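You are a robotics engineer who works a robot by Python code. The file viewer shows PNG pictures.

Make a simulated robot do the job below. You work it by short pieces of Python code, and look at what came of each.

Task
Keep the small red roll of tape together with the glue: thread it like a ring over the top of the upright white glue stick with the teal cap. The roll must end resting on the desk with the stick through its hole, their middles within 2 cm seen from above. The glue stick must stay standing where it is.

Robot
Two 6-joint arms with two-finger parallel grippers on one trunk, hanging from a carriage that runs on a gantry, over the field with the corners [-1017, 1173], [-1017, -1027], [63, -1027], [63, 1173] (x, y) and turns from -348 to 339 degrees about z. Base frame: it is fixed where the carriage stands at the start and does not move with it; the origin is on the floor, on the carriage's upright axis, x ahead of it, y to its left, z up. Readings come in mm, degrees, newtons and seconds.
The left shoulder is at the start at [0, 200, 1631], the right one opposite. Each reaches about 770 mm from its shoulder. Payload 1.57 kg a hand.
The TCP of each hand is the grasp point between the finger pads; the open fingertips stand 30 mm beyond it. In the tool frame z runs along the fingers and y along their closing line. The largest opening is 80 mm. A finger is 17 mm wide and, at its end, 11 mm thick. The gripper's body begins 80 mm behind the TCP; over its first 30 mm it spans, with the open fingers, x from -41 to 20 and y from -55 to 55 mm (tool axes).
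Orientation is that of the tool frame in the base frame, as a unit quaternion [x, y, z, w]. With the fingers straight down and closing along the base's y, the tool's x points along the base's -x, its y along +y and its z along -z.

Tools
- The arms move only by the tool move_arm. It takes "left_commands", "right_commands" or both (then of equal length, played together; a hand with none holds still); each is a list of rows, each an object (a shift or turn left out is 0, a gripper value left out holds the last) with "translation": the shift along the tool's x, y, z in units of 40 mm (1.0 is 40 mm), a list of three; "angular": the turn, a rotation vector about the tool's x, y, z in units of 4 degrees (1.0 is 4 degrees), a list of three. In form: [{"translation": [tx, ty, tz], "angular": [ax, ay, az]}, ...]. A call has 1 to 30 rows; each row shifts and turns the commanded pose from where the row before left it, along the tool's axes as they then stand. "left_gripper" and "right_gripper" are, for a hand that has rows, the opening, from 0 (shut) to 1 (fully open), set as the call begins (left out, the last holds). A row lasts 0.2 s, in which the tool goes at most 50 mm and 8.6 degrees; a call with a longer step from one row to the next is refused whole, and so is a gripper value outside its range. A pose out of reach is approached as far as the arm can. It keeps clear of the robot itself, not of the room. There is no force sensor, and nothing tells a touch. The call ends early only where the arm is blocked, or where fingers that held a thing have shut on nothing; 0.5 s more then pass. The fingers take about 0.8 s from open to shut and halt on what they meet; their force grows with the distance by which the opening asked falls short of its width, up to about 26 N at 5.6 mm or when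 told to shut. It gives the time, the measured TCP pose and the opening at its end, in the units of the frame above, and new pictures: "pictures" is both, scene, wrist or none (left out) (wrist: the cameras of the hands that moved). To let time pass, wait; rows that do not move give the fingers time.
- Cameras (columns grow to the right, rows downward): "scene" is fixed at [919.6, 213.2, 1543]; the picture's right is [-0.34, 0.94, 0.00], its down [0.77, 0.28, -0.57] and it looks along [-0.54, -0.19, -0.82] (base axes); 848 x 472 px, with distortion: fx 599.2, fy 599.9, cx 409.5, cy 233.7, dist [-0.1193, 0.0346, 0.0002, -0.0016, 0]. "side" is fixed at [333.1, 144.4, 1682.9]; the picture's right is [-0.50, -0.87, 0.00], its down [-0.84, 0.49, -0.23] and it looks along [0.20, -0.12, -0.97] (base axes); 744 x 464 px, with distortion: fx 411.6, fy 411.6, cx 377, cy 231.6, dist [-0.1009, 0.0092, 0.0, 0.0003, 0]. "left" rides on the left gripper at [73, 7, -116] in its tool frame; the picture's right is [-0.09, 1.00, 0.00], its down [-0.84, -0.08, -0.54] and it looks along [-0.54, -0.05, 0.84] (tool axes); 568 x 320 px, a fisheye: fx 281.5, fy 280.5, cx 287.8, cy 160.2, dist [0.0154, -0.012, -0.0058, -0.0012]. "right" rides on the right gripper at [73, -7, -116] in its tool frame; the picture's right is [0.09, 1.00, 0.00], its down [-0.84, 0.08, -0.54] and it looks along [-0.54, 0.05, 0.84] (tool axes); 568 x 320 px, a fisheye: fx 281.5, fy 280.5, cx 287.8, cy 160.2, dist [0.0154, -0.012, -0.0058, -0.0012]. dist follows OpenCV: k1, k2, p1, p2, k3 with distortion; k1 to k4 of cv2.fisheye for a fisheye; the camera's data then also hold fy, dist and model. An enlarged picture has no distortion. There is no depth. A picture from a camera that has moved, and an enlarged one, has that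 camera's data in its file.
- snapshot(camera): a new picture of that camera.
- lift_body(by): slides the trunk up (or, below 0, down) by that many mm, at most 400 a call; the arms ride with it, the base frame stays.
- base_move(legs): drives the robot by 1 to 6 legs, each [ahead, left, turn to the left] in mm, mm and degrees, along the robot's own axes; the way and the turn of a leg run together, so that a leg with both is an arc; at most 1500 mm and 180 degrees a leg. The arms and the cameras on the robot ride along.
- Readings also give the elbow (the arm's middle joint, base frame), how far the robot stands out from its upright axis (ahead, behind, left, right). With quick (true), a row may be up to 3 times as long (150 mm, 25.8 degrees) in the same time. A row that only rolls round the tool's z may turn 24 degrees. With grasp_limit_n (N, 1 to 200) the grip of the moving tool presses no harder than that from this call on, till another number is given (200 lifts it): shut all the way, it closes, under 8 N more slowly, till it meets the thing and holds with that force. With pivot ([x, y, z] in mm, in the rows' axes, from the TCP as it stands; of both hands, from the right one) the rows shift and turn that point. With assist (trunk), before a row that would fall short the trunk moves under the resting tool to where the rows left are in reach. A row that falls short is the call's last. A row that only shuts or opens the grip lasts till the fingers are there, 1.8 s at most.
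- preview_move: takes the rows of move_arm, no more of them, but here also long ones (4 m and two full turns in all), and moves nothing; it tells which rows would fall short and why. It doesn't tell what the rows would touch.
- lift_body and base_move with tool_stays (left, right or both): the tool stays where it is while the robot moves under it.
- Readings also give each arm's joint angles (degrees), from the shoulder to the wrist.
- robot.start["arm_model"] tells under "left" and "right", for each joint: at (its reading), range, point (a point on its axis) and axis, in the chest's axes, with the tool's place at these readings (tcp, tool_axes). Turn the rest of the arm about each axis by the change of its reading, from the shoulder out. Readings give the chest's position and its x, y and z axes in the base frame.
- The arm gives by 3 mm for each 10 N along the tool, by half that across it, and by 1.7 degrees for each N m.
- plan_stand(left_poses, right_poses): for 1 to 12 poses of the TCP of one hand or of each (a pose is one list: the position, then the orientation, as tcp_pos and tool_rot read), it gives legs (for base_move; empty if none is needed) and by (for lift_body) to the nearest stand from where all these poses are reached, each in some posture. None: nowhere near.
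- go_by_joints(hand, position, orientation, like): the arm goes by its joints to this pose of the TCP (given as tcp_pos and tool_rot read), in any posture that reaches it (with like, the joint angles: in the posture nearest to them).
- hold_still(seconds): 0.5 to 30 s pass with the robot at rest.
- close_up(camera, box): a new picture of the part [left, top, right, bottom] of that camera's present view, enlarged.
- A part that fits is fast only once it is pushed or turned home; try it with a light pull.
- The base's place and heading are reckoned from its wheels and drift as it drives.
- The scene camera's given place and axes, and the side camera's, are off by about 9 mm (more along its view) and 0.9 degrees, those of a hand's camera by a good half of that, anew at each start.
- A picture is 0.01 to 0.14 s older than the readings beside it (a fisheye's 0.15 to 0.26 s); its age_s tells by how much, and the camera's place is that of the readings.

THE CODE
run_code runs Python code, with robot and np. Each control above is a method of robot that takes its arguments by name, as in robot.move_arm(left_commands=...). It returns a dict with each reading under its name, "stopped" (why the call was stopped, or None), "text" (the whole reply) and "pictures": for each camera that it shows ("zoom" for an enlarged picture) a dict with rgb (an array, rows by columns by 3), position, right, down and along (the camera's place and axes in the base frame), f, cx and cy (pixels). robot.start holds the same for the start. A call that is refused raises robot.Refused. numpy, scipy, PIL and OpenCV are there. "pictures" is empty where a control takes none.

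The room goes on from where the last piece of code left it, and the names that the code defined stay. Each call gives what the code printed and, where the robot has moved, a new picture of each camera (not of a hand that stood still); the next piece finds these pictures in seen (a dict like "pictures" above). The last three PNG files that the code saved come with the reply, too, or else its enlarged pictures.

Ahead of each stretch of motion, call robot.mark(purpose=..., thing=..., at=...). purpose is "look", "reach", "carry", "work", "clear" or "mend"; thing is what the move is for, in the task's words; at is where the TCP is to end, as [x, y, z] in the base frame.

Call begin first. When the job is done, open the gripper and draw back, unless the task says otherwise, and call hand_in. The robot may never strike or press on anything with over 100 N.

Request:
begin()

```text
The code runs in /workdir/runs/start0.
t: 0.0
left_tcp_pos: [228.4, 199.4, 1002.8]
left_tool_rot: [0.0, 0.969, 0.0, 0.247]
left_finger_gap: 80.0
left_joint angles: [0.0, -20.3, 0.0, 83.7, 0.0, -34.7, 0.0]
left_elbow: [-72.3, 198.0, 1333.4]
right_tcp_pos: [360.1, -169.6, 1002.7]
right_tool_rot: [0.0, 1.0, 0.0, 0.0]
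right_finger_gap: 80.2
right_joint angles: [-4.8, 31.6, 0.0, 23.4, 0.0, -55.0, 4.7]
right_elbow: [186.5, -182.8, 1388.6]
trunk travel left (down, up): [-630.0, 6.0]
robot x, y, heading: [-0.8, 0.9, -0.1]
stands out: [400.0, 134.0, 263.0, 268.0]
chest position: [1.2, -0.8, 1630.4]
chest axes: [[1.0, 0.0, 0.0], [0.0, 1.0, 0.0], [0.0, 0.0, 1.0]]
at 0 s; pictures: scene, right, left, side
```

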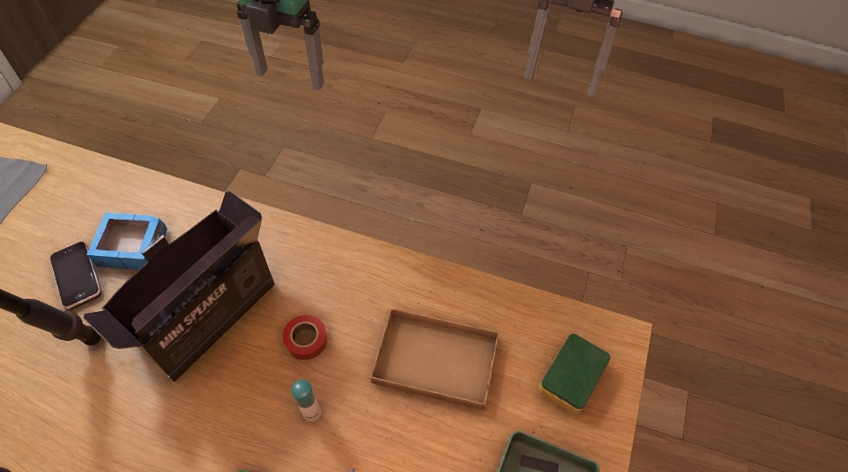

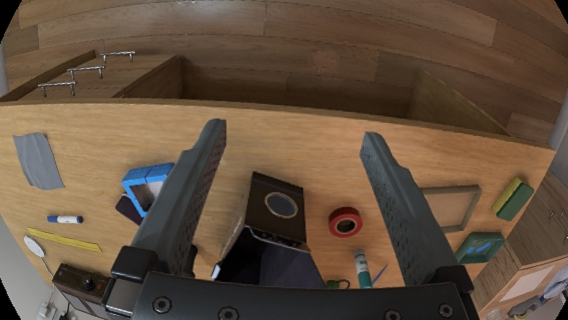

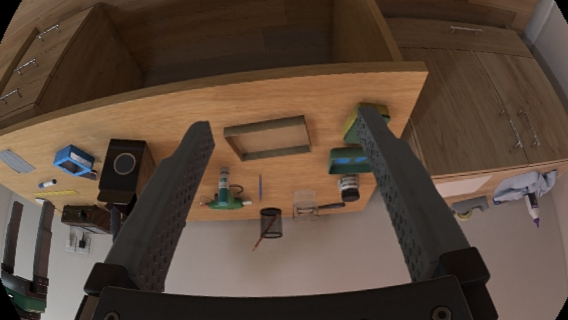

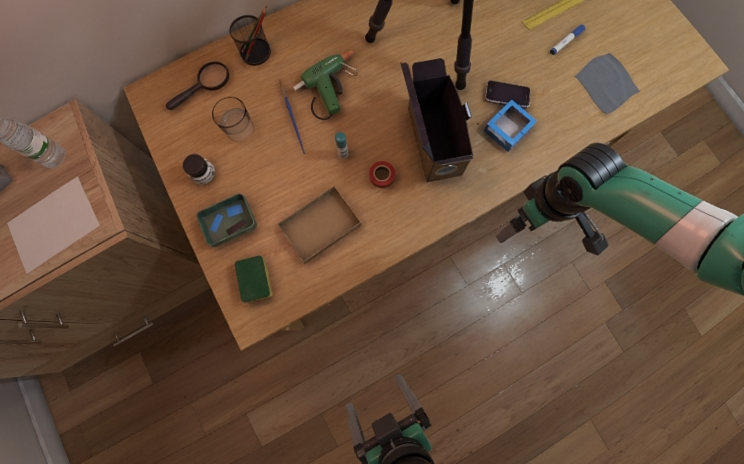

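```python
from PIL import Image
import json
print(robot.start.keys())
for k,v in robot.start['pictures'].items():
    print(k,{a:(b if a!='rgb' else b.shape) for a,b in v.items()})
print(robot.start['arm_model'])
z1=robot.close_up(camera='scene',box=[240,300,380,440])
z2=robot.close_up(camera='side',box=[320,115,410,205])
z3=robot.close_up(camera='right',box=[305,190,405,290])
for i,z in enumerate((z1,z2,z3)):
    p=z['pictures']['zoom']
    print({a:(b if a!='rgb' else b.shape) for a,b in p.items()})
    Image.fromarray(p['rgb']).save(f'z{i}.png')
```

```text
dict_keys(['stopped', 'text', 't', 'left_tcp_pos', 'left_tool_rot', 'left_finger_gap', 'left_joint angles', 'left_elbow', 'right_tcp_pos', 'right_tool_rot', 'right_finger_gap', 'right_joint angles', 'right_elbow', 'trunk travel left (down, up)', 'robot x, y, heading', 'stands out', 'chest position', 'chest axes', 'pictures', 'arm_model'])
scene {'position': array([ 919.6,  213.2, 1543. ]), 'right': array([-0.3382,  0.9411,  0.    ]), 'down': array([ 0.7733,  0.2779, -0.5698]), 'along': array([-0.5363, -0.1927, -0.8218]), 'f': 599.2, 'cx': 409.5, 'cy': 233.7, 'fy': 599.9, 'dist': array([-0.1193,  0.0346,  0.0002, -0.0016,  0.    ]), 'model': 'radial', 'age_s': 0.039, 'rgb': (472, 848, 3)}
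right {'position': array([ 285.6, -176.5, 1119.9]), 'right': array([-9.340e-02,  9.956e-01,  3.000e-04]), 'down': array([0.8371, 0.0784, 0.5414]), 'along': array([ 0.539 ,  0.0507, -0.8408]), 'f': 281.5, 'cx': 287.8, 'cy': 160.2, 'fy': 280.5, 'dist': array([ 0.0154, -0.012 , -0.0058, -0.0012]), 'model': 'fisheye', 'age_s': 0.173, 'rgb': (320, 568, 3)}
left {'position': array([ 110.3,  205.9, 1069.8]), 'right': array([0.0805, 0.9957, 0.0443]), 'down': array([ 0.4742, -0.0774,  0.877 ]), 'along': array([ 0.8767, -0.0497, -0.4784]), 'f': 281.5, 'cx': 287.8, 'cy': 160.2, 'fy': 280.5, 'dist': array([ 0.0154, -0.012 , -0.0058, -0.0012]), 'model': 'fisheye', 'age_s': 0.221, 'rgb': (320, 568, 3)}
side {'position': array([ 333.1,  144.4, 1682.9]), 'right': array([-0.4994, -0.8664,  0.    ]), 'down': array([-0.8429,  0.4859, -0.2311]), 'along': array([ 0.2002, -0.1154, -0.9729]), 'f': 411.6, 'cx': 377.0, 'cy': 231.6, 'fy': 411.6, 'dist': array([-0.1009,  0.0092,  0.    ,  0.0003,  0.    ]), 'model': 'radial', 'age_s': 0.047, 'rgb': (464, 744, 3)}
{'left': {'at': [0.0, -20.33, 0.0, 83.71, 0.0, -34.73, -0.01], 'range': [[-107.0, 107.0], [-66.0, 124.0], [0.0, 0.0], [2.0, 147.0], [-164.0, 164.0], [-55.0, 115.0], [-172.0, 172.0]], 'point': [[0.0, 199.6, 95.2], [0.0, 199.6, 0.0], [-31.6, 199.6, -85.2], [-73.9, 199.6, -295.6], [-21.6, 199.6, -359.2], [121.3, 199.6, -430.8], [154.9, 199.6, -492.3]], 'axis': [[0.0, 0.0, 1.0], [0.0, -1.0, 0.0], [0.0, 0.0, 0.0], [0.0, -1.0, 0.0], [-0.894, 0.0, 0.4481], [0.0, -1.0, 0.0], [-0.4794, 0.0, 0.8776]], 'slides': [False, False, False, False, False, False, False], 'tcp': [229.2, 199.6, -628.3], 'tool_axes': [[-0.8776, 0.0001, -0.4794], [0.0001, 1.0, 0.0], [0.4794, 0.0, -0.8776]]}, 'right': {'at': [-4.75, 31.56, 0.0, 23.44, 0.0, -55.0, 4.75], 'range':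 [[-107.0, 107.0], [-66.0, 124.0], [0.0, 0.0], [2.0, 147.0], [-164.0, 164.0], [-55.0, 115.0], [-172.0, 172.0]], 'point': [[0.0, -199.6, 95.2], [0.0, -199.6, 0.0], [47.4, -195.6, -77.4], [186.4, -184.1, -240.6], [228.7, -180.6, -311.1], [359.2, -169.7, -402.8], [359.2, -169.7, -472.8]], 'axis': [[0.0, 0.0, -1.0], [0.0829, -0.9966, 0.0], [0.0, 0.0, 0.0], [0.0829, -0.9966, 0.0], [0.8164, 0.0679, -0.5735], [0.0829, -0.9966, 0.0], [0.0, 0.0, -1.0]], 'slides': [False, False, False, False, False, False, False], 'tcp': [359.2, -169.7, -627.8], 'tool_axes': [[-1.0, -0.0001, 0.0], [-0.0001, 1.0, 0.0], [0.0, 0.0, -1.0]]}}
{'position': array([ 919.6,  213.2, 1543. ]), 'right': array([-0.3382,  0.9411,  0.    ]), 'down': array([ 0.7733,  0.2779, -0.5698]), 'along': array([-0.5363, -0.1927, -0.8218]), 'f': 1973.1, 'cx': 757.7, 'cy': -218.5, 'age_s': 0.039, 'rgb': (475, 848, 3)}
{'position': array([ 333.1,  144.4, 1682.9]), 'right': array([-0.4994, -0.8664,  0.    ]), 'down': array([-0.8429,  0.4859, -0.2311]), 'along': array([ 0.2002, -0.1154, -0.9729]), 'f': 2085.8, 'cx': 433.5, 'cy': 596.7, 'age_s': 0.047, 'rgb': (462, 744, 3)}
{'position': array([ 285.6, -176.5, 1119.9]), 'right': array([-9.340e-02,  9.956e-01,  3.000e-04]), 'down': array([0.8371, 0.0784, 0.5414]), 'along': array([ 0.539 ,  0.0507, -0.8408]), 'f': 1338.7, 'cx': -77.3, 'cy': -143.1, 'age_s': 0.173, 'rgb': (568, 568, 3)}
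at 0 s; pictures: z0.png, z1.png, z2.png
```

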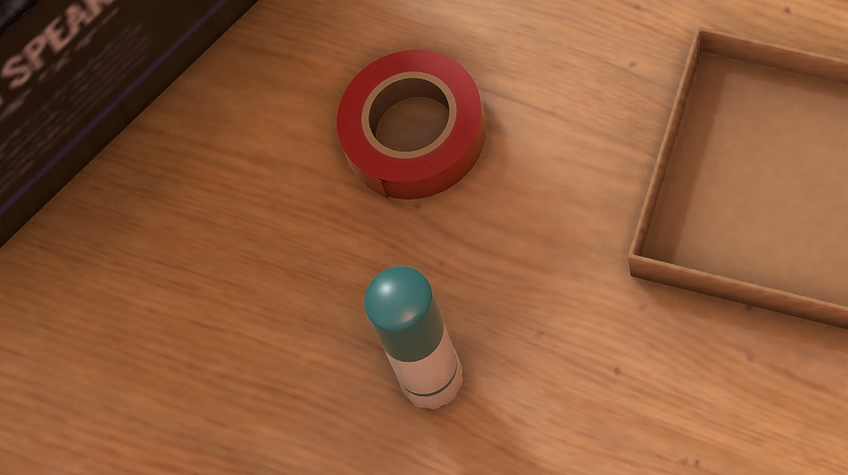

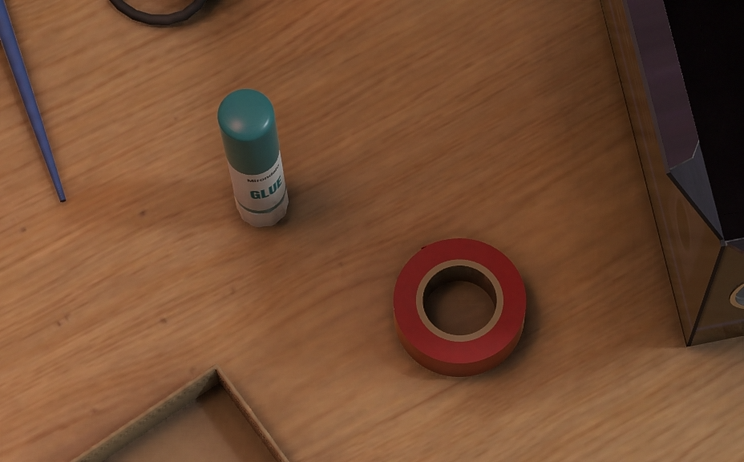

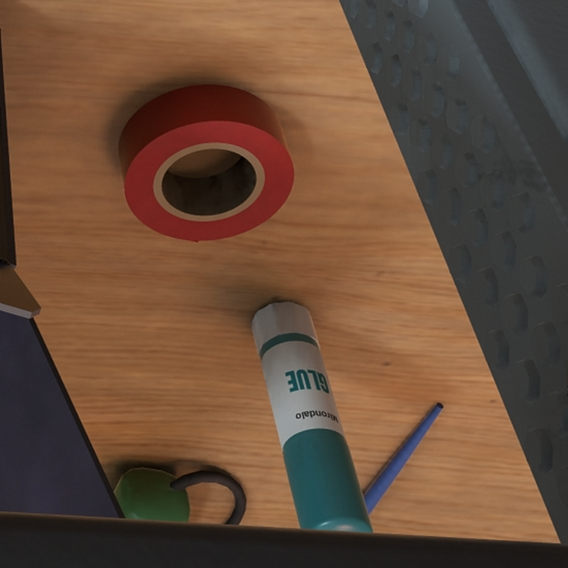

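```python
import cv2
from scipy.spatial.transform import Rotation as R
from scipy.optimize import least_squares
def ray(p,u,v):
    if 'model' in p and p.get('dist') is not None:
        K=np.array([[p['f'],0,p['cx']],[0,p['fy'],p['cy']],[0,0,1.]])
        pt=np.array([[[u,v]]],float)
        if p['model']=='fisheye': x,y=cv2.fisheye.undistortPoints(pt,K,np.array(p['dist'],float))[0,0]
        else: x,y=cv2.undistortPoints(pt,K,np.array(p['dist'],float))[0,0]
    else:
        x=(u-p['cx'])/p['f'];y=(v-p['cy'])/p['f']
    d=p['along']+x*p['right']+y*p['down']
    return np.array(p['position'],float),d/np.linalg.norm(d)
def proj(p,X):
    X=np.atleast_2d(X)-p['position']
    c=np.stack([X@p['right'],X@p['down'],X@p['along']],1)
    if 'model' in p:
        K=np.array([[p['f'],0,p['cx']],[0,p['fy'],p['cy']],[0,0,1.]])
        if p['model']=='fisheye': return cv2.fisheye.projectPoints(c[:,None,:].copy(),np.zeros(3),np.zeros(3),K,np.array(p['dist'],float))[0][:,0]
        return cv2.projectPoints(c,np.zeros(3),np.zeros(3),K,np.array(p['dist'],float))[0][:,0]
    return np.stack([p['cx']+p['f']*c[:,0]/c[:,2],p['cy']+p['f']*c[:,1]/c[:,2]],1)
def tri(rs):
    A=np.zeros((3,3));b=np.zeros(3)
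    for o,d in rs:
        M=np.eye(3)-np.outer(d,d);A+=M;b+=M@o
    X=np.linalg.solve(A,b)
    return X,[np.round((np.eye(3)-np.outer(d,d))@(X-o),1) for o,d in rs]
def onz(p,u,v,z):
    o,d=ray(p,u,v);return o+d*(z-o[2])/d[2]
P1,P2,P3=[z['pictures']['zoom'] for z in (z1,z2,z3)]
print('tape',tri([ray(P1,409.5,114.5),ray(P2,459.5,300.5),ray(P3,209,181)]))
print('tape',tri([ray(P1,409.5,114.5),ray(P2,459.5,300.5)]))
print('top',tri([ray(P1,398,294),ray(P2,246,111)]))
print('base',tri([ray(P1,433,382),ray(P2,263,202),ray(P3,282,323)]))
print('brush',tri([ray(P2,63,201),ray(P3,441,405)]))
print('tray',tri([ray(P2,216,369),ray(P1,629,257)]))
```

```text
tape (array([632.40265829, -43.11693859, 781.49618785]), [array([-0.3,  2.2, -0.6]), array([-1.3, -0.4, -0.4]), array([ 1.7, -1.8,  1. ])])
tape (array([633.33873242, -43.43666059, 784.0122841 ]), [array([-0.2,  1.1, -0.3]), array([ 0.2, -1.1,  0.3])])
top (array([727.36974461,   9.0700434 , 862.39083504]), [array([-0.1,  0.8, -0.2]), array([ 0.1, -0.8,  0.2])])
base (array([727.35230564,   9.75531736, 764.66120637]), [array([-0.5,  2.1, -0.4]), array([-1.3,  0.2, -0.6]), array([ 1.8, -2.3,  1. ])])
brush (array([775.88818746,  92.76348315, 762.72755634]), [array([-1.4,  1.5, -0.7]), array([ 1.4, -1.5,  0.7])])
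tray (array([660.02107184,  67.81363951, 784.50512046]), [array([ 0.4, -2.5,  0.4]), array([-0.4,  2.5, -0.4])])
at 0 s; pictures: none, as the robot has not moved
```

```python
def wid(p,a,b,z): return np.linalg.norm(onz(p,*a,z)-onz(p,*b,z))
print('OD',wid(P2,(394,300),(526,300),783),wid(P1,(337,118),(483,110),783),wid(P3,(124,190),(294,173),782))
print('ID',wid(P2,(423,300),(497,300),783),wid(P1,(369,116),(450,112),783),wid(P3,(162,186),(256,178),782))
print('cap',wid(P2,(218,116),(275,116),855),wid(P1,(365,299),(433,298),855))
print('base',wid(P2,(237,203),(290,200),768),wid(P1,(404,388),(463,376),768))
S=robot.start['pictures']
print('box corners', onz(P2,688,346,763), onz(S['scene'],274,286,763), onz(S['scene'],174,380,763), onz(S['side'],463,176,763))
zz=robot.close_up(camera='scene',box=[60,170,420,440]);Image.fromarray(zz['pictures']['zoom']['rgb']).save('a.png');PA=zz['pictures']['zoom']
zz=robot.close_up(camera='side',box=[260,30,500,230]);Image.fromarray(zz['pictures']['zoom']['rgb']).save('b.png');PB=zz['pictures']['zoom']
zz=robot.close_up(camera='scene',box=[220,0,350,100]);Image.fromarray(zz['pictures']['zoom']['rgb']).save('c.png');PC=zz['pictures']['zoom']
q=[0,1,0,0]
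print(robot.plan_stand(right_poses=[[632,-43,795]+q,[632,-43,920]+q,[727,10,920]+q,[727,10,795]+q])['text'])
print(robot.plan_stand(left_poses=[[632,-43,795]+q,[632,-43,920]+q,[727,10,920]+q,[727,10,795]+q])['text'])
```

```text
OD 60.585136883307435 61.0157122235048 60.10522702204092
ID 33.9643949194299 33.859548132412776 33.23213785685786
cap 24.602143415959656 24.38161339799876
base 25.03961020892395 23.33124900329925
box corners [ 567.25624698 -127.65670203  763.        ] [ 569.27411618 -128.92249533  763.        ] [ 751.98359556 -192.76091813  763.        ] [ 538.07408418 -210.83851799  763.        ]
legs: None
by: None
legs: None
by: None
at 0 s; pictures: scene, side, a.png, b.png, c.png
```

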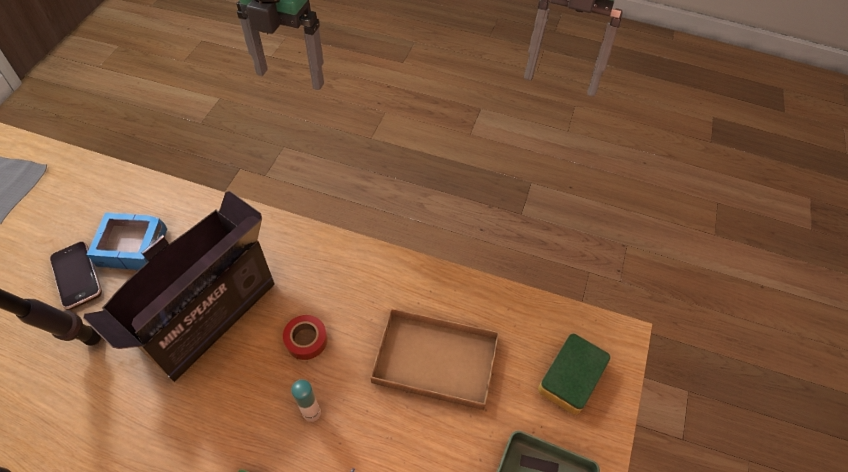

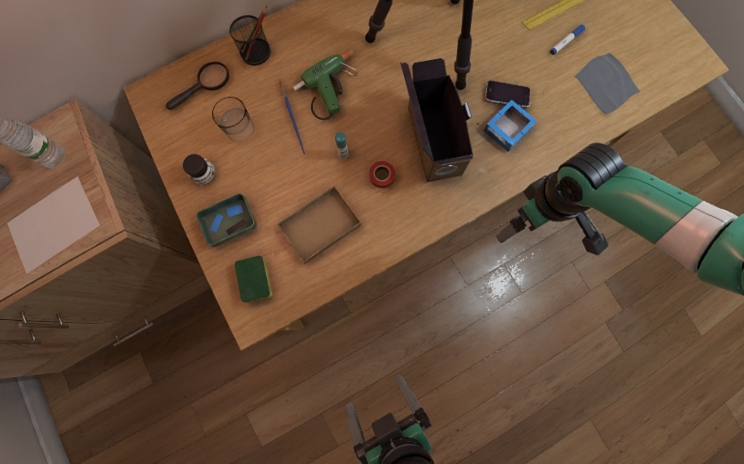

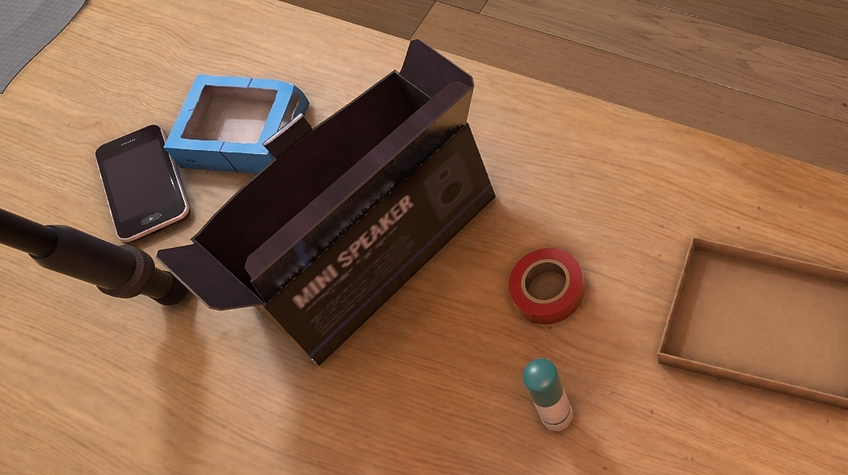

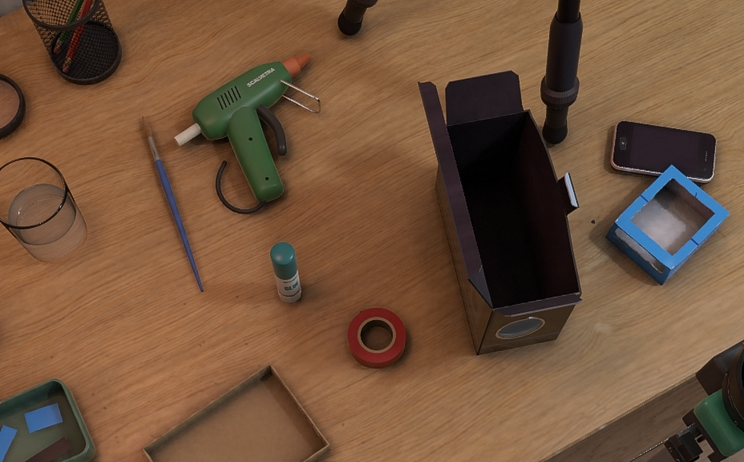

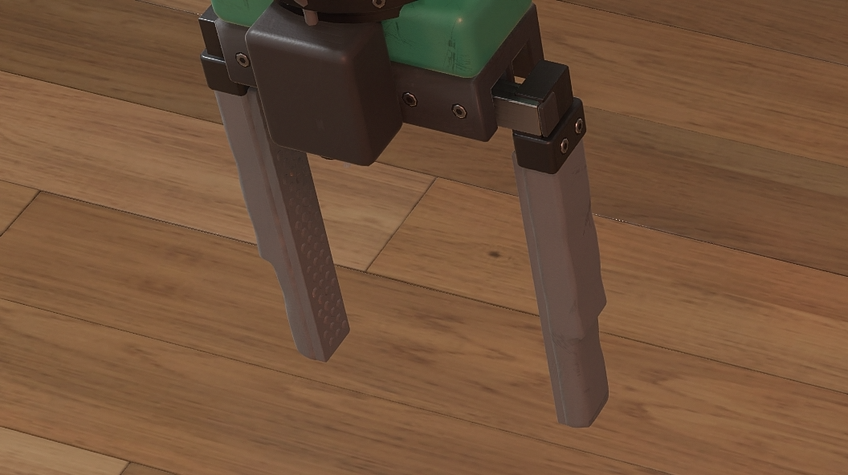

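```python
AM=robot.start['arm_model']
def fk(h,q):
    m=AM[h];Rm=np.eye(3);t=np.zeros(3)
    for i in range(7):
        a=np.array(m['axis'][i]);
        if np.linalg.norm(a)<.5: continue
        p=np.array(m['point'][i]);r=R.from_rotvec(a/np.linalg.norm(a)*np.radians(q[i]-m['at'][i])).as_matrix()
        t=t+Rm@(p-r@p);Rm=Rm@r
    return Rm@np.array(m['tcp'])+t, Rm@np.array(m['tool_axes']).T
def ik(h,pos,rot,chest,hd,q0=None):
    C=R.from_euler('z',hd,degrees=True).as_matrix()
    p=C.T@(np.array(pos)-chest);Rt=C.T@rot.as_matrix()
    idx=[0,1,3,4,5,6];rg=np.array(AM[h]['range'])[idx]
    def f(x):
        q=np.zeros(7);q[idx]=x;a,b=fk(h,q)
        return np.r_[a-p,200*R.from_matrix(b@Rt.T).as_rotvec()]
    s=least_squares(f,np.array(q0 or AM[h]['at'])[idx],bounds=(rg[:,0],rg[:,1]))
    return np.round(s.x,1),round(np.linalg.norm(s.fun),1)
def ori(hd,tilt): return R.from_euler('z',hd,degrees=True)*R.from_euler('y',180-tilt,degrees=True)
print(ori(0,28.6).as_quat())
for tilt,hd,cx,cy,cz in [(45,-45,58,-20,1340),(45,-50,58,-10,1355),(42,-55,58,0,1375),(45,-55,58,0,1360)]:
    O=ori(-18,tilt);zt=O.as_matrix()[:,2]
    g=np.array([632,-43,763+14])-22*zt;s=np.array([727,10,763+14])-22*zt
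    print(tilt,hd,cz)
    for n,p in dict(pre=g-80*zt,g=g,up=g+[30,15,105],over=s+[0,0,115],down=s,back=s-100*zt+[0,0,20]).items():
        print('  ',n,np.round(p),*ik('left',p,O,np.array([cx,cy,cz]),hd))
print('desk edge',onz(S['scene'],652,324,763),onz(S['scene'],0,123,763),onz(S['side'],241,349,763))
print('tray',[np.round(onz(S['scene'],*a,785)) for a in [(391,310),(498,333),(486,405),(372,378)]])
print('flap',tri([ray(PA,473,84),ray(PB,470,282)]),tri([ray(PA,247,268),ray(PB,419,83)]),tri([ray(PA,467,124),ray(PB,493,310)]))
zz=robot.close_up(camera='side',box=[480,130,660,280]);Image.fromarray(zz['pictures']['zoom']['rgb']).save('a.png');PD=zz['pictures']['zoom']
print(proj(PD,np.array([[285.6,-176.5,1119.9],[360,-169.6,1002.7]])))
```

```text
[0.         0.96901573 0.         0.24699901]
45 -45 1340
   pre [563. -21. 849.] [ 21.5  -7.   98.5  -5.4 -46.8   7.6] 0.0
   g [617. -38. 793.] [ 22.6   6.9  68.5  -6.2 -30.6   8.5] 0.0
   up [647. -23. 898.] [ 27.2   7.6  92.9   0.2 -55.   -0.3] 2.0
   over [712.  15. 908.] [ 36.   18.7  80.1   7.8 -54.4 -11. ] 0.0
   down [712.  15. 793.] [ 36.   28.1  34.7  19.6 -19.3 -25. ] 0.0
   back [645.  37. 883.] [ 38.2   4.9  93.5   9.7 -54.3 -13.6] 0.0
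45 -50 1355
   pre [563. -21. 849.] [ 25.9  -8.8  96.6  -6.3 -43.1   8.9] 0.0
   g [617. -38. 793.] [ 27.2   5.8  65.9  -7.5 -27.   10.1] 0.0
   up [647. -23. 898.] [ 32.    5.5  92.6   0.  -53.1  -0.1] 0.0
   over [712.  15. 908.] [ 41.2  16.2  80.2   8.2 -52.1 -11.6] 0.0
   down [712.  15. 793.] [ 41.2  27.8  30.7  25.2 -15.3 -31. ] 0.0
   back [645.  37. 883.] [ 43.4   2.7  92.6  10.4 -51.3 -14.7] 0.0
42 -55 1375
   pre [567. -22. 853.] [ 31.1  -8.3  94.1  -5.7 -44.1   8.5] 0.0
   g [618. -38. 793.] [ 32.2   6.7  61.8  -7.1 -26.7   9.9] 0.0
   up [648. -23. 898.] [ 37.1   5.1  90.3   0.1 -53.5  -0.1] 0.0
   over [713.  15. 908.] [ 46.3  16.   77.9   7.8 -52.5 -11.7] 0.0
   down [713.  15. 793.] [ 46.2  34.1  14.4  41.9  -9.2 -48.4] 1.8
   back [649.  35. 888.] [ 48.4   3.1  90.3   9.6 -52.3 -14.5] 0.0
45 -55 1360
   pre [563. -21. 849.] [ 30.7 -10.7  97.2  -6.7 -41.8   9.4] 0.0
   g [617. -38. 793.] [ 32.    3.9  67.   -7.9 -26.2  10.6] 0.0
   up [647. -23. 898.] [ 37.1   3.3  94.1   0.1 -52.4  -0.2] 0.0
   over [712.  15. 908.] [ 46.5  14.   82.2   8.5 -52.  -12.1] 0.0
   down [712.  15. 793.] [ 46.5  24.6  35.3  24.1 -16.6 -30. ] 0.0
   back [645.  37. 883.] [ 49.    0.6  93.8  11.  -50.6 -15.6] 0.0
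desk edge [441.61552576 419.32273261 763.        ] [ 433.06002429 -802.74345996  763.        ] [442.14036146 425.74762785 763.        ]
tray [array([557.,  55., 785.]), array([541., 208., 785.]), array([646., 220., 785.]), array([661.,  67., 785.])]
flap (array([ 576.86021015, -100.17912714,  958.73098277]), [array([-0.2,  1. , -0.4]), array([ 0.2, -1. ,  0.4])]) (array([ 758.54920765, -157.80497688,  970.5710846 ]), [array([-0.6,  2.1, -1.2]), array([ 0.6, -2.1,  1.2])]) (array([ 567.85530894, -129.21945942,  880.75708509]), [array([-0. ,  0.1, -0. ]), array([ 0. , -0.1,  0. ])])
[[412.93607844 342.80467241]
 [225.08692894 282.46625056]]
at 0 s; pictures: a.png
```

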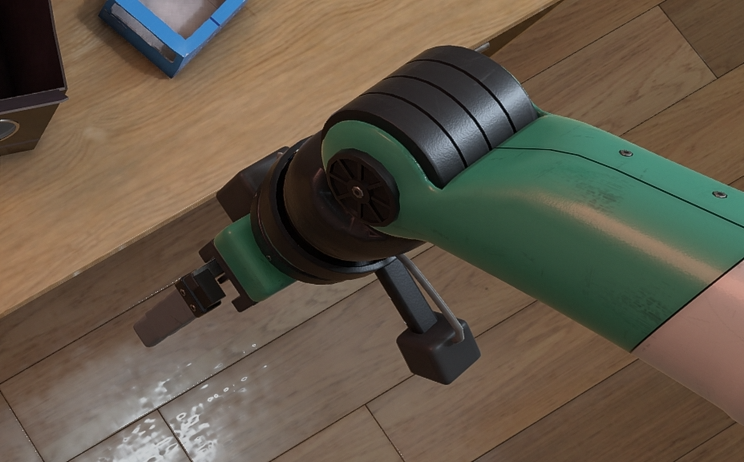

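```python
O=ori(-18,45);zt=O.as_matrix()[:,2]
robot.mark(purpose='reach',thing='small red roll of tape',at=[563,-21,849])
r=robot.lift_body(by=-160);print(r['text'])
if not r['stopped']:
    r=robot.base_move(legs=[[58,6,-50]]);print(r['text'])
```

```text
t: 2.5
left_tcp_pos: [228.5, 199.0, 842.6]
left_tool_rot: [0.0, 0.969, 0.0, 0.247]
left_finger_gap: 80.0
left_joint angles: [0.0, -20.4, 0.0, 84.1, 0.0, -35.0, 0.1]
left_elbow: [-72.6, 199.4, 1174.6]
right_tcp_pos: [359.5, -168.9, 843.9]
right_tool_rot: [0.0, 1.0, 0.0, 0.0]
right_finger_gap: 80.2
right_joint angles: [-4.8, 31.2, 0.0, 24.4, 0.0, -55.6, 4.8]
right_elbow: [184.8, -185.0, 1228.3]
trunk travel left (down, up): [-470.0, 166.0]
robot x, y, heading: [-0.8, 0.9, -0.1]
stands out: [400.0, 134.0, 263.0, 268.0]
chest position: [-0.2, 0.6, 1471.0]
chest axes: [[1.0, 0.0, 0.0], [0.0, 1.0, 0.0], [0.0, 0.0, 1.0]]
t: 5.2
left_tcp_pos: [353.9, -60.5, 843.3]
left_tool_rot: [0.403, 0.882, -0.103, 0.224]
left_finger_gap: 80.0
left_joint angles: [-0.1, -20.4, 0.0, 84.0, -0.1, -35.0, 0.1]
left_elbow: [154.1, 167.5, 1176.2]
right_tcp_pos: [161.0, -400.5, 842.0]
right_tool_rot: [0.416, 0.909, 0.001, 0.0]
right_finger_gap: 80.2
right_joint angles: [-4.8, 30.9, 0.0, 25.1, 0.0, -56.0, 4.7]
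right_elbow: [32.7, -276.7, 1230.0]
trunk travel left (down, up): [-470.0, 166.0]
robot x, y, heading: [57.2, -20.3, -48.9]
stands out: [400.0, 134.0, 263.0, 268.0]
chest position: [54.3, -18.3, 1469.9]
chest axes: [[0.6545, -0.7561, -0.0003], [0.7561, 0.6545, -0.0001], [0.0002, -0.0002, 1.0]]
at 5 s; pictures: scene, right, left, side
```

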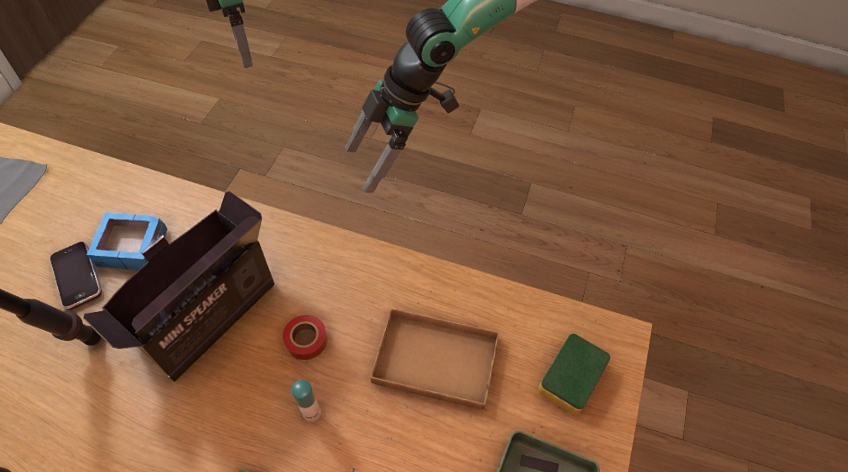

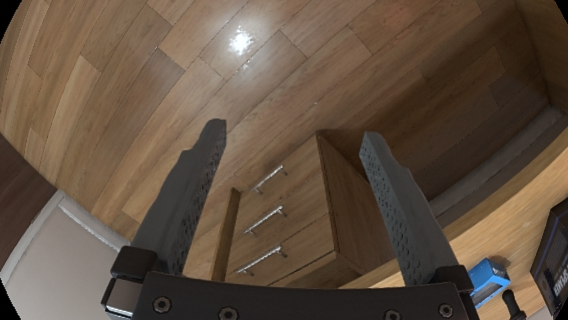

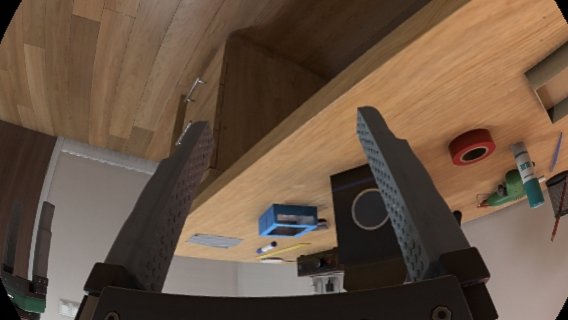

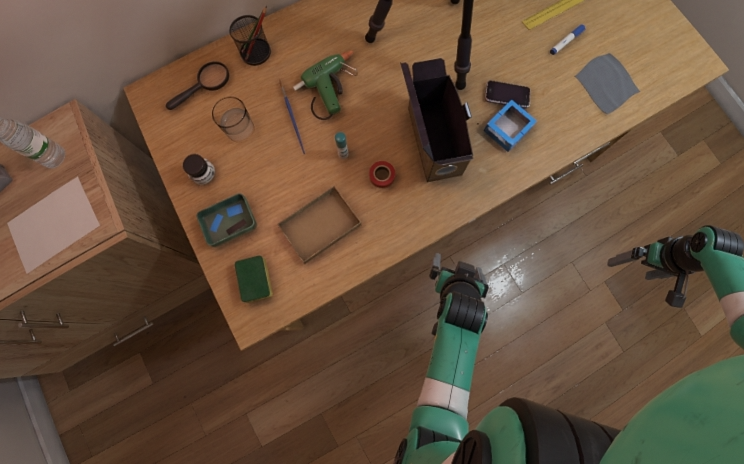

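```python
def cu(cam,box,name=None):
    p=robot.close_up(camera=cam,box=[int(b) for b in box])['pictures']['zoom']
    if name: Image.fromarray(p['rgb']).save(name)
    return p
def pose(r): return np.array(r['left_tcp_pos'],float),R.from_quat(r['left_tool_rot'])
def rows_from(p0,R0,pts):
    out=[]
    for p,Rr in pts:
        out.append(dict(translation=(R0.inv().apply(p-p0)/40).tolist(),angular=(np.degrees((R0.inv()*Rr).as_rotvec())/4).tolist()))
        p0,R0=p,Rr
    return out
def line(r,p1,R1,n,ease=True):
    p0,R0=pose(r);dv=(R0.inv()*R1).as_rotvec();p1=np.array(p1,float)
    s=np.arange(1,n+1)/n
    if ease: s=0.5*s+0.5*(1-np.cos(np.pi*s))/2
    return rows_from(p0,R0,[(p0+(p1-p0)*a,R0*R.from_rotvec(dv*a)) for a in s])
r1=r
L1=cu('left',[435,110,565,220],'a.png')
S1=cu('scene',[310,80,450,200],'b.png')
D1=cu('side',[410,240,510,320],'c.png')
rows=line(r,[560,-20,852],O,9)
print(robot.preview_move(left_commands=rows)['text'])
print(ik('left',[560,-20,852],O,np.array(r['chest position']),-49.1))
for cz in (1335,1345,1355):
    print(cz,ik('left',[712,15,793],O,np.array([55,-19,cz]),-49.1),ik('left',[712,15,908],O,np.array([55,-19,cz]),-49.1))
```

```text
every row is in reach
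(array([ 26.9,   1.6,  55.2, -14.4, -12.2,  17.1]), np.float64(0.0))
1335 (array([ 41.5,  23.7,  44.2,  17.9, -24.5, -23.7]), np.float64(0.0)) (array([ 41.4,  16.7,  83.4,   8.8, -55. , -12.3]), np.float64(3.7))
1345 (array([ 41.5,  26. ,  37.3,  21.7, -20.1, -27.9]), np.float64(0.0)) (array([ 41.5,  17. ,  81.6,   9. , -54.4, -12.7]), np.float64(0.0))
1355 (array([ 41.5,  29.8,  27. ,  31.1, -14.3, -37.7]), np.float64(0.0)) (array([ 41.5,  17. ,  79.1,   9.3, -52. , -13.1]), np.float64(0.0))
at 5 s; pictures: scene, side, a.png, b.png, c.png
```

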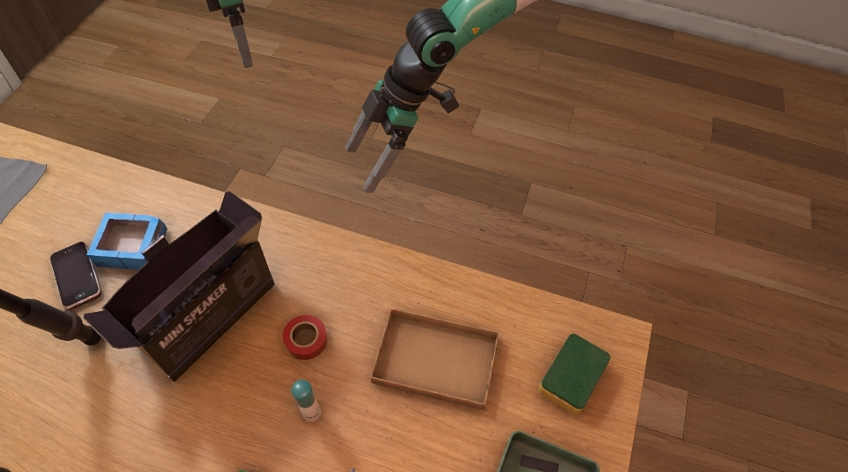

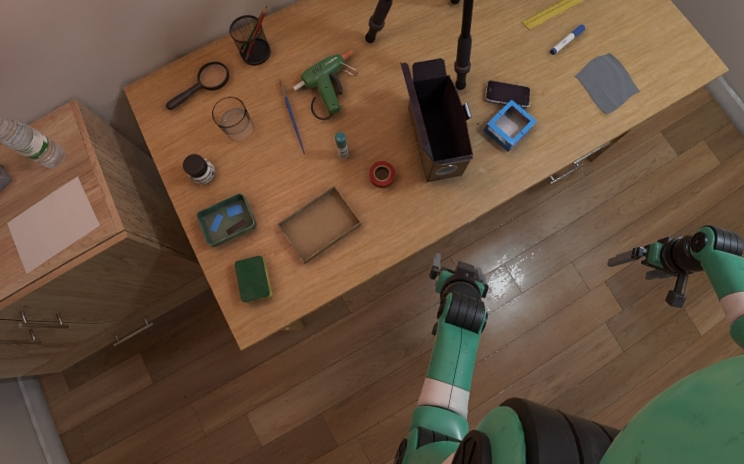

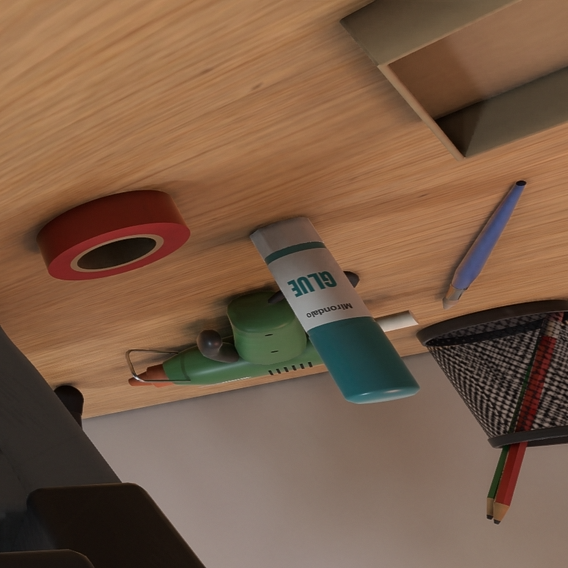

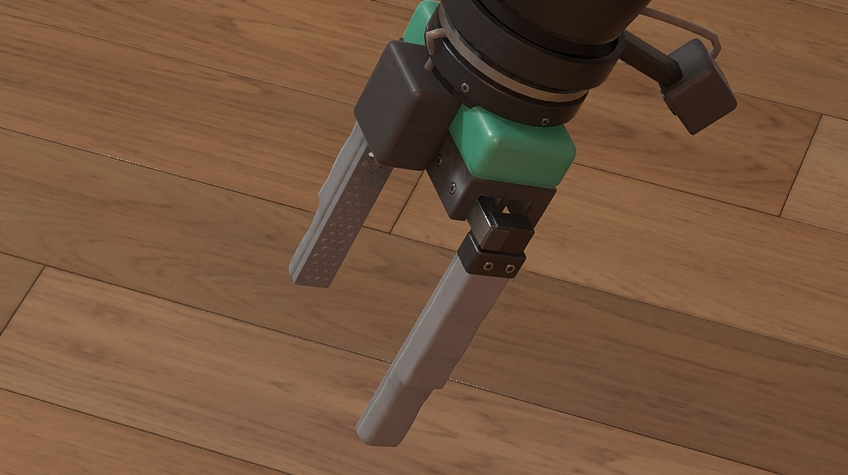

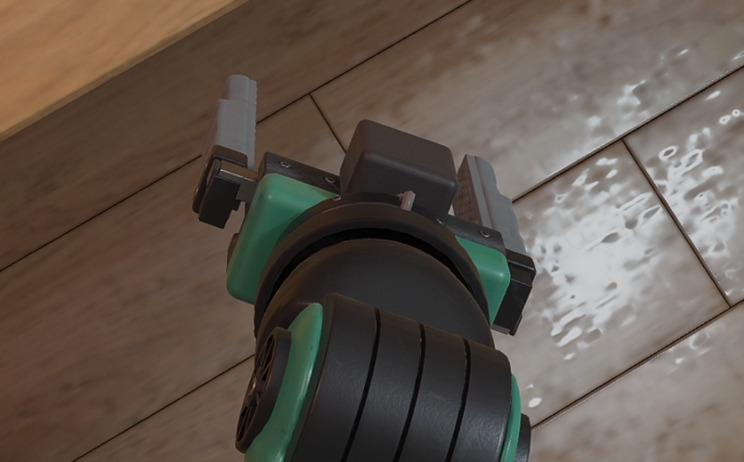

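```python
print('check',tri([ray(P1,409.5,114.5),ray(P2,459.5,300.5),ray(L1,118,252)]))
robot.mark(purpose='reach',thing='small red roll of tape',at=[560,-20,852])
r=robot.move_arm(left_commands=rows);print(r['text'])
if not r['stopped']:
    r=robot.lift_body(by=1347-r['chest position'][2],tool_stays='left');print(r['text'])
r2=r
```

```text
check (array([633.1574599 , -41.87324009, 773.11349433]), [array([ 2.7,  5.5, -2.9]), array([-3. ,  2.3, -1.5]), array([ 0.3, -7.8,  4.4])])
t: 7.7
left_tcp_pos: [561.5, -21.2, 852.8]
left_tool_rot: [0.145, 0.912, -0.061, 0.379]
left_finger_gap: 80.0
left_joint angles: [26.7, 2.1, 0.0, 54.0, -15.6, -11.5, 18.4]
left_elbow: [246.3, 98.2, 1168.4]
right_tcp_pos: [161.4, -400.9, 842.1]
right_tool_rot: [0.416, 0.909, 0.001, 0.0]
right_finger_gap: 80.2
right_joint angles: [-4.8, 30.9, 0.0, 25.1, 0.0, -56.0, 4.8]
right_elbow: [32.7, -276.7, 1230.0]
left joints allow a turn about the tool's z of: [190.0, -150.0]
trunk travel left (down, up): [-470.0, 166.0]
robot x, y, heading: [57.3, -20.4, -48.9]
stands out: [400.0, 94.0, 439.0, 268.0]
chest position: [54.5, -18.5, 1469.9]
chest axes: [[0.6544, -0.7562, 0.0], [0.7562, 0.6544, 0.0], [0.0, 0.0, 1.0]]
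t: 10.2
left_tcp_pos: [562.6, -21.1, 853.2]
left_tool_rot: [0.145, 0.912, -0.061, 0.379]
left_finger_gap: 80.0
left_joint angles: [26.8, -8.9, 0.0, 99.2, -4.3, -45.4, 6.1]
left_elbow: [192.6, 114.2, 1043.8]
right_tcp_pos: [159.9, -400.1, 721.4]
right_tool_rot: [0.416, 0.909, 0.001, 0.0]
right_finger_gap: 80.2
right_joint angles: [-4.8, 31.0, 0.0, 24.7, 0.0, -55.7, 4.7]
right_elbow: [35.3, -279.7, 1104.0]
trunk travel left (down, up): [-347.0, 289.0]
robot x, y, heading: [57.3, -20.4, -48.9]
stands out: [400.0, 94.0, 439.0, 268.0]
chest position: [54.0, -18.5, 1347.6]
chest axes: [[0.6544, -0.7562, 0.0], [0.7562, 0.6544, 0.0], [0.0, 0.0, 1.0]]
at 10 s; pictures: scene, right, left, side
```

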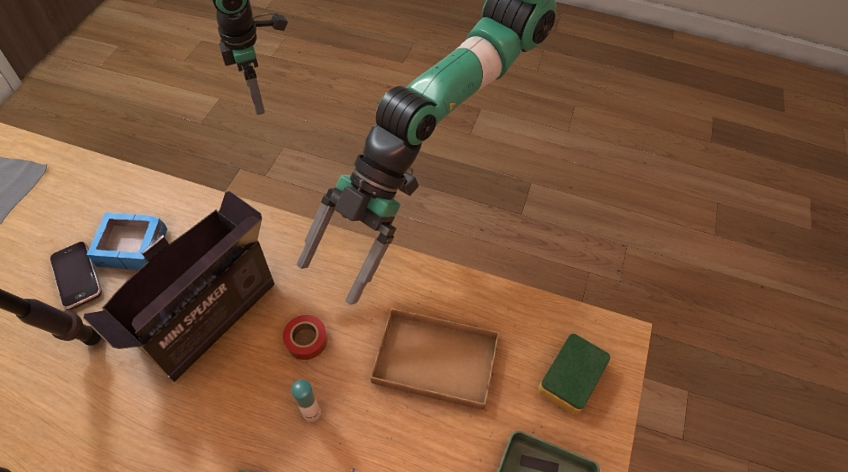

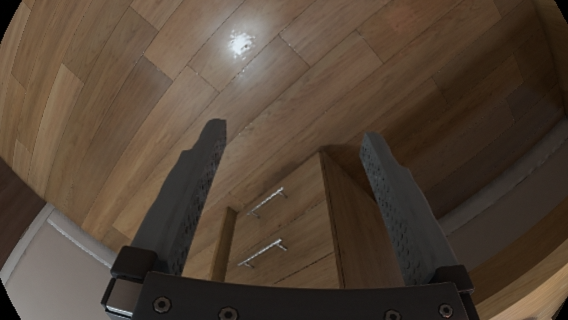

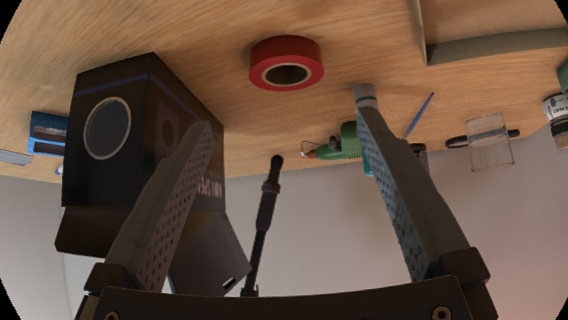

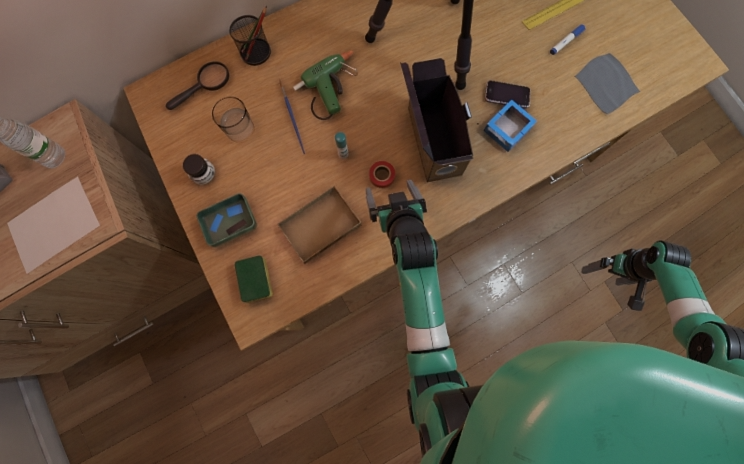

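```python
L2=cu('left',[180,20,400,170],'a.png')
S2=cu('scene',[265,240,385,365],'b.png')
D2=cu('side',[345,150,440,225],'c.png')
p,Rr=pose(r)
tips=p+Rr.apply([[8.5,40,30],[-8.5,40,30],[8.5,-40,30],[-8.5,-40,30]])
for P in (L2,S2,D2): print(np.round(proj(P,tips),1).tolist(), np.round(proj(P,np.array([632.4,-43,782]))),P['f'],P['cx'],P['cy'])
```

```text
[[436.1, 344.7], [433.2, 405.1], [118.2, 372.0], [132.6, 429.5]] [[281. 299.]] 629.6 277.4 454.2
[[527.4, 249.2], [502.3, 257.1], [363.9, 130.7], [336.5, 136.1]] [[353. 358.]] 2253.2 744.6 -23.6
[[238.9, 271.7], [231.5, 229.2], [457.1, 228.0], [452.0, 185.3]] [[310. 147.]] 2517.5 276.6 502.0
at 10 s; pictures: a.png, b.png, c.png
```

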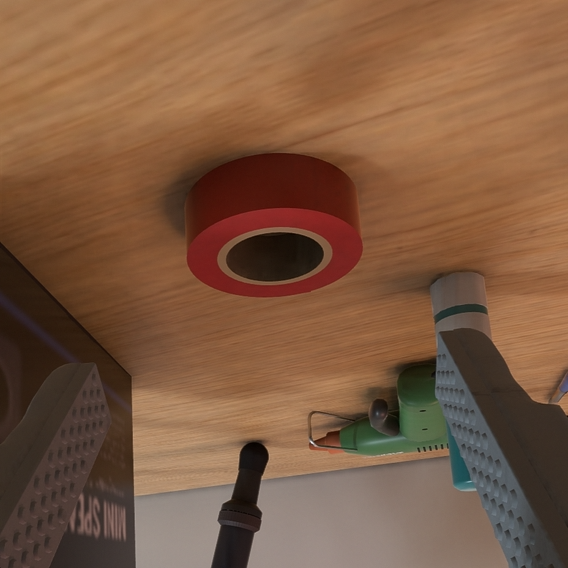

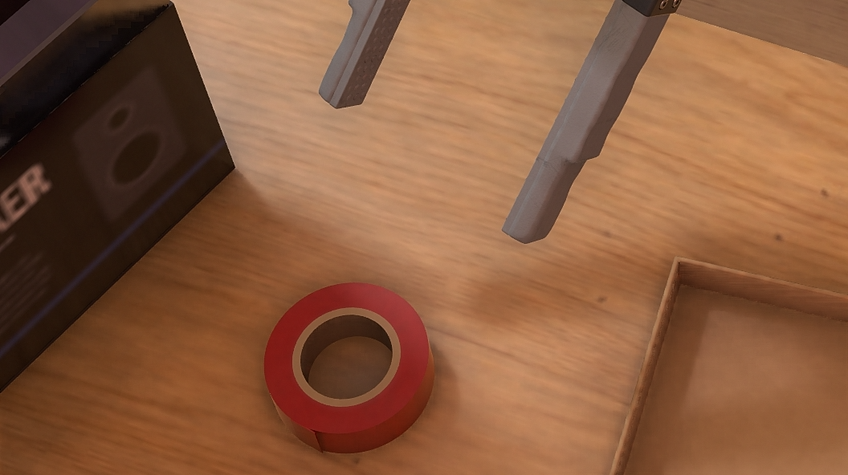

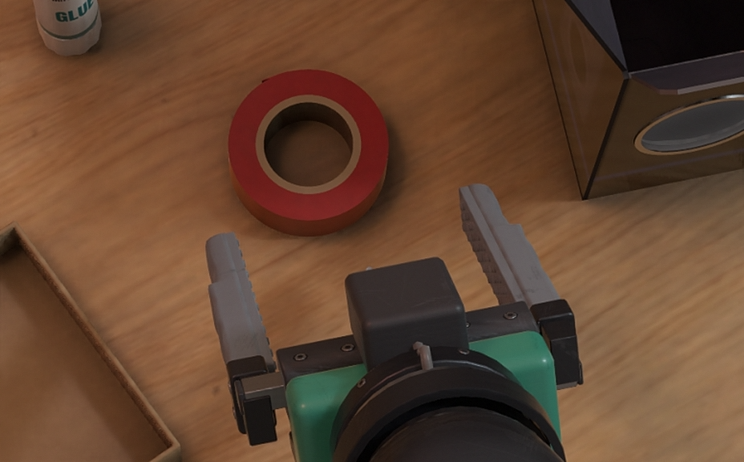

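```python
La=cu('left',[175,105,235,165]);Lb=cu('left',[340,92,400,152])
Image.fromarray(np.hstack([La['rgb'],Lb['rgb']])).save('a.png')
Sa=cu('scene',[285,240,385,310],'b.png')
Lc=cu('left',[335,20,465,130],'c.png')
print(La['rgb'].shape)
for P in (La,Lb,Sa): print(np.round(proj(P,tips),1).tolist(),P['f'])
```

```text
(568, 568, 3)
[[1473.2, 119.1], [1463.5, 322.2], [403.1, 210.8], [451.8, 404.4]] 2118.9
[[164.8, 223.9], [155.1, 427.0], [-905.3, 315.6], [-856.6, 509.2]] 2118.9
[[539.3, 447.4], [494.1, 461.6], [245.6, 234.7], [196.5, 244.5]] 4045.3
at 10 s; pictures: a.png, b.png, c.png
```

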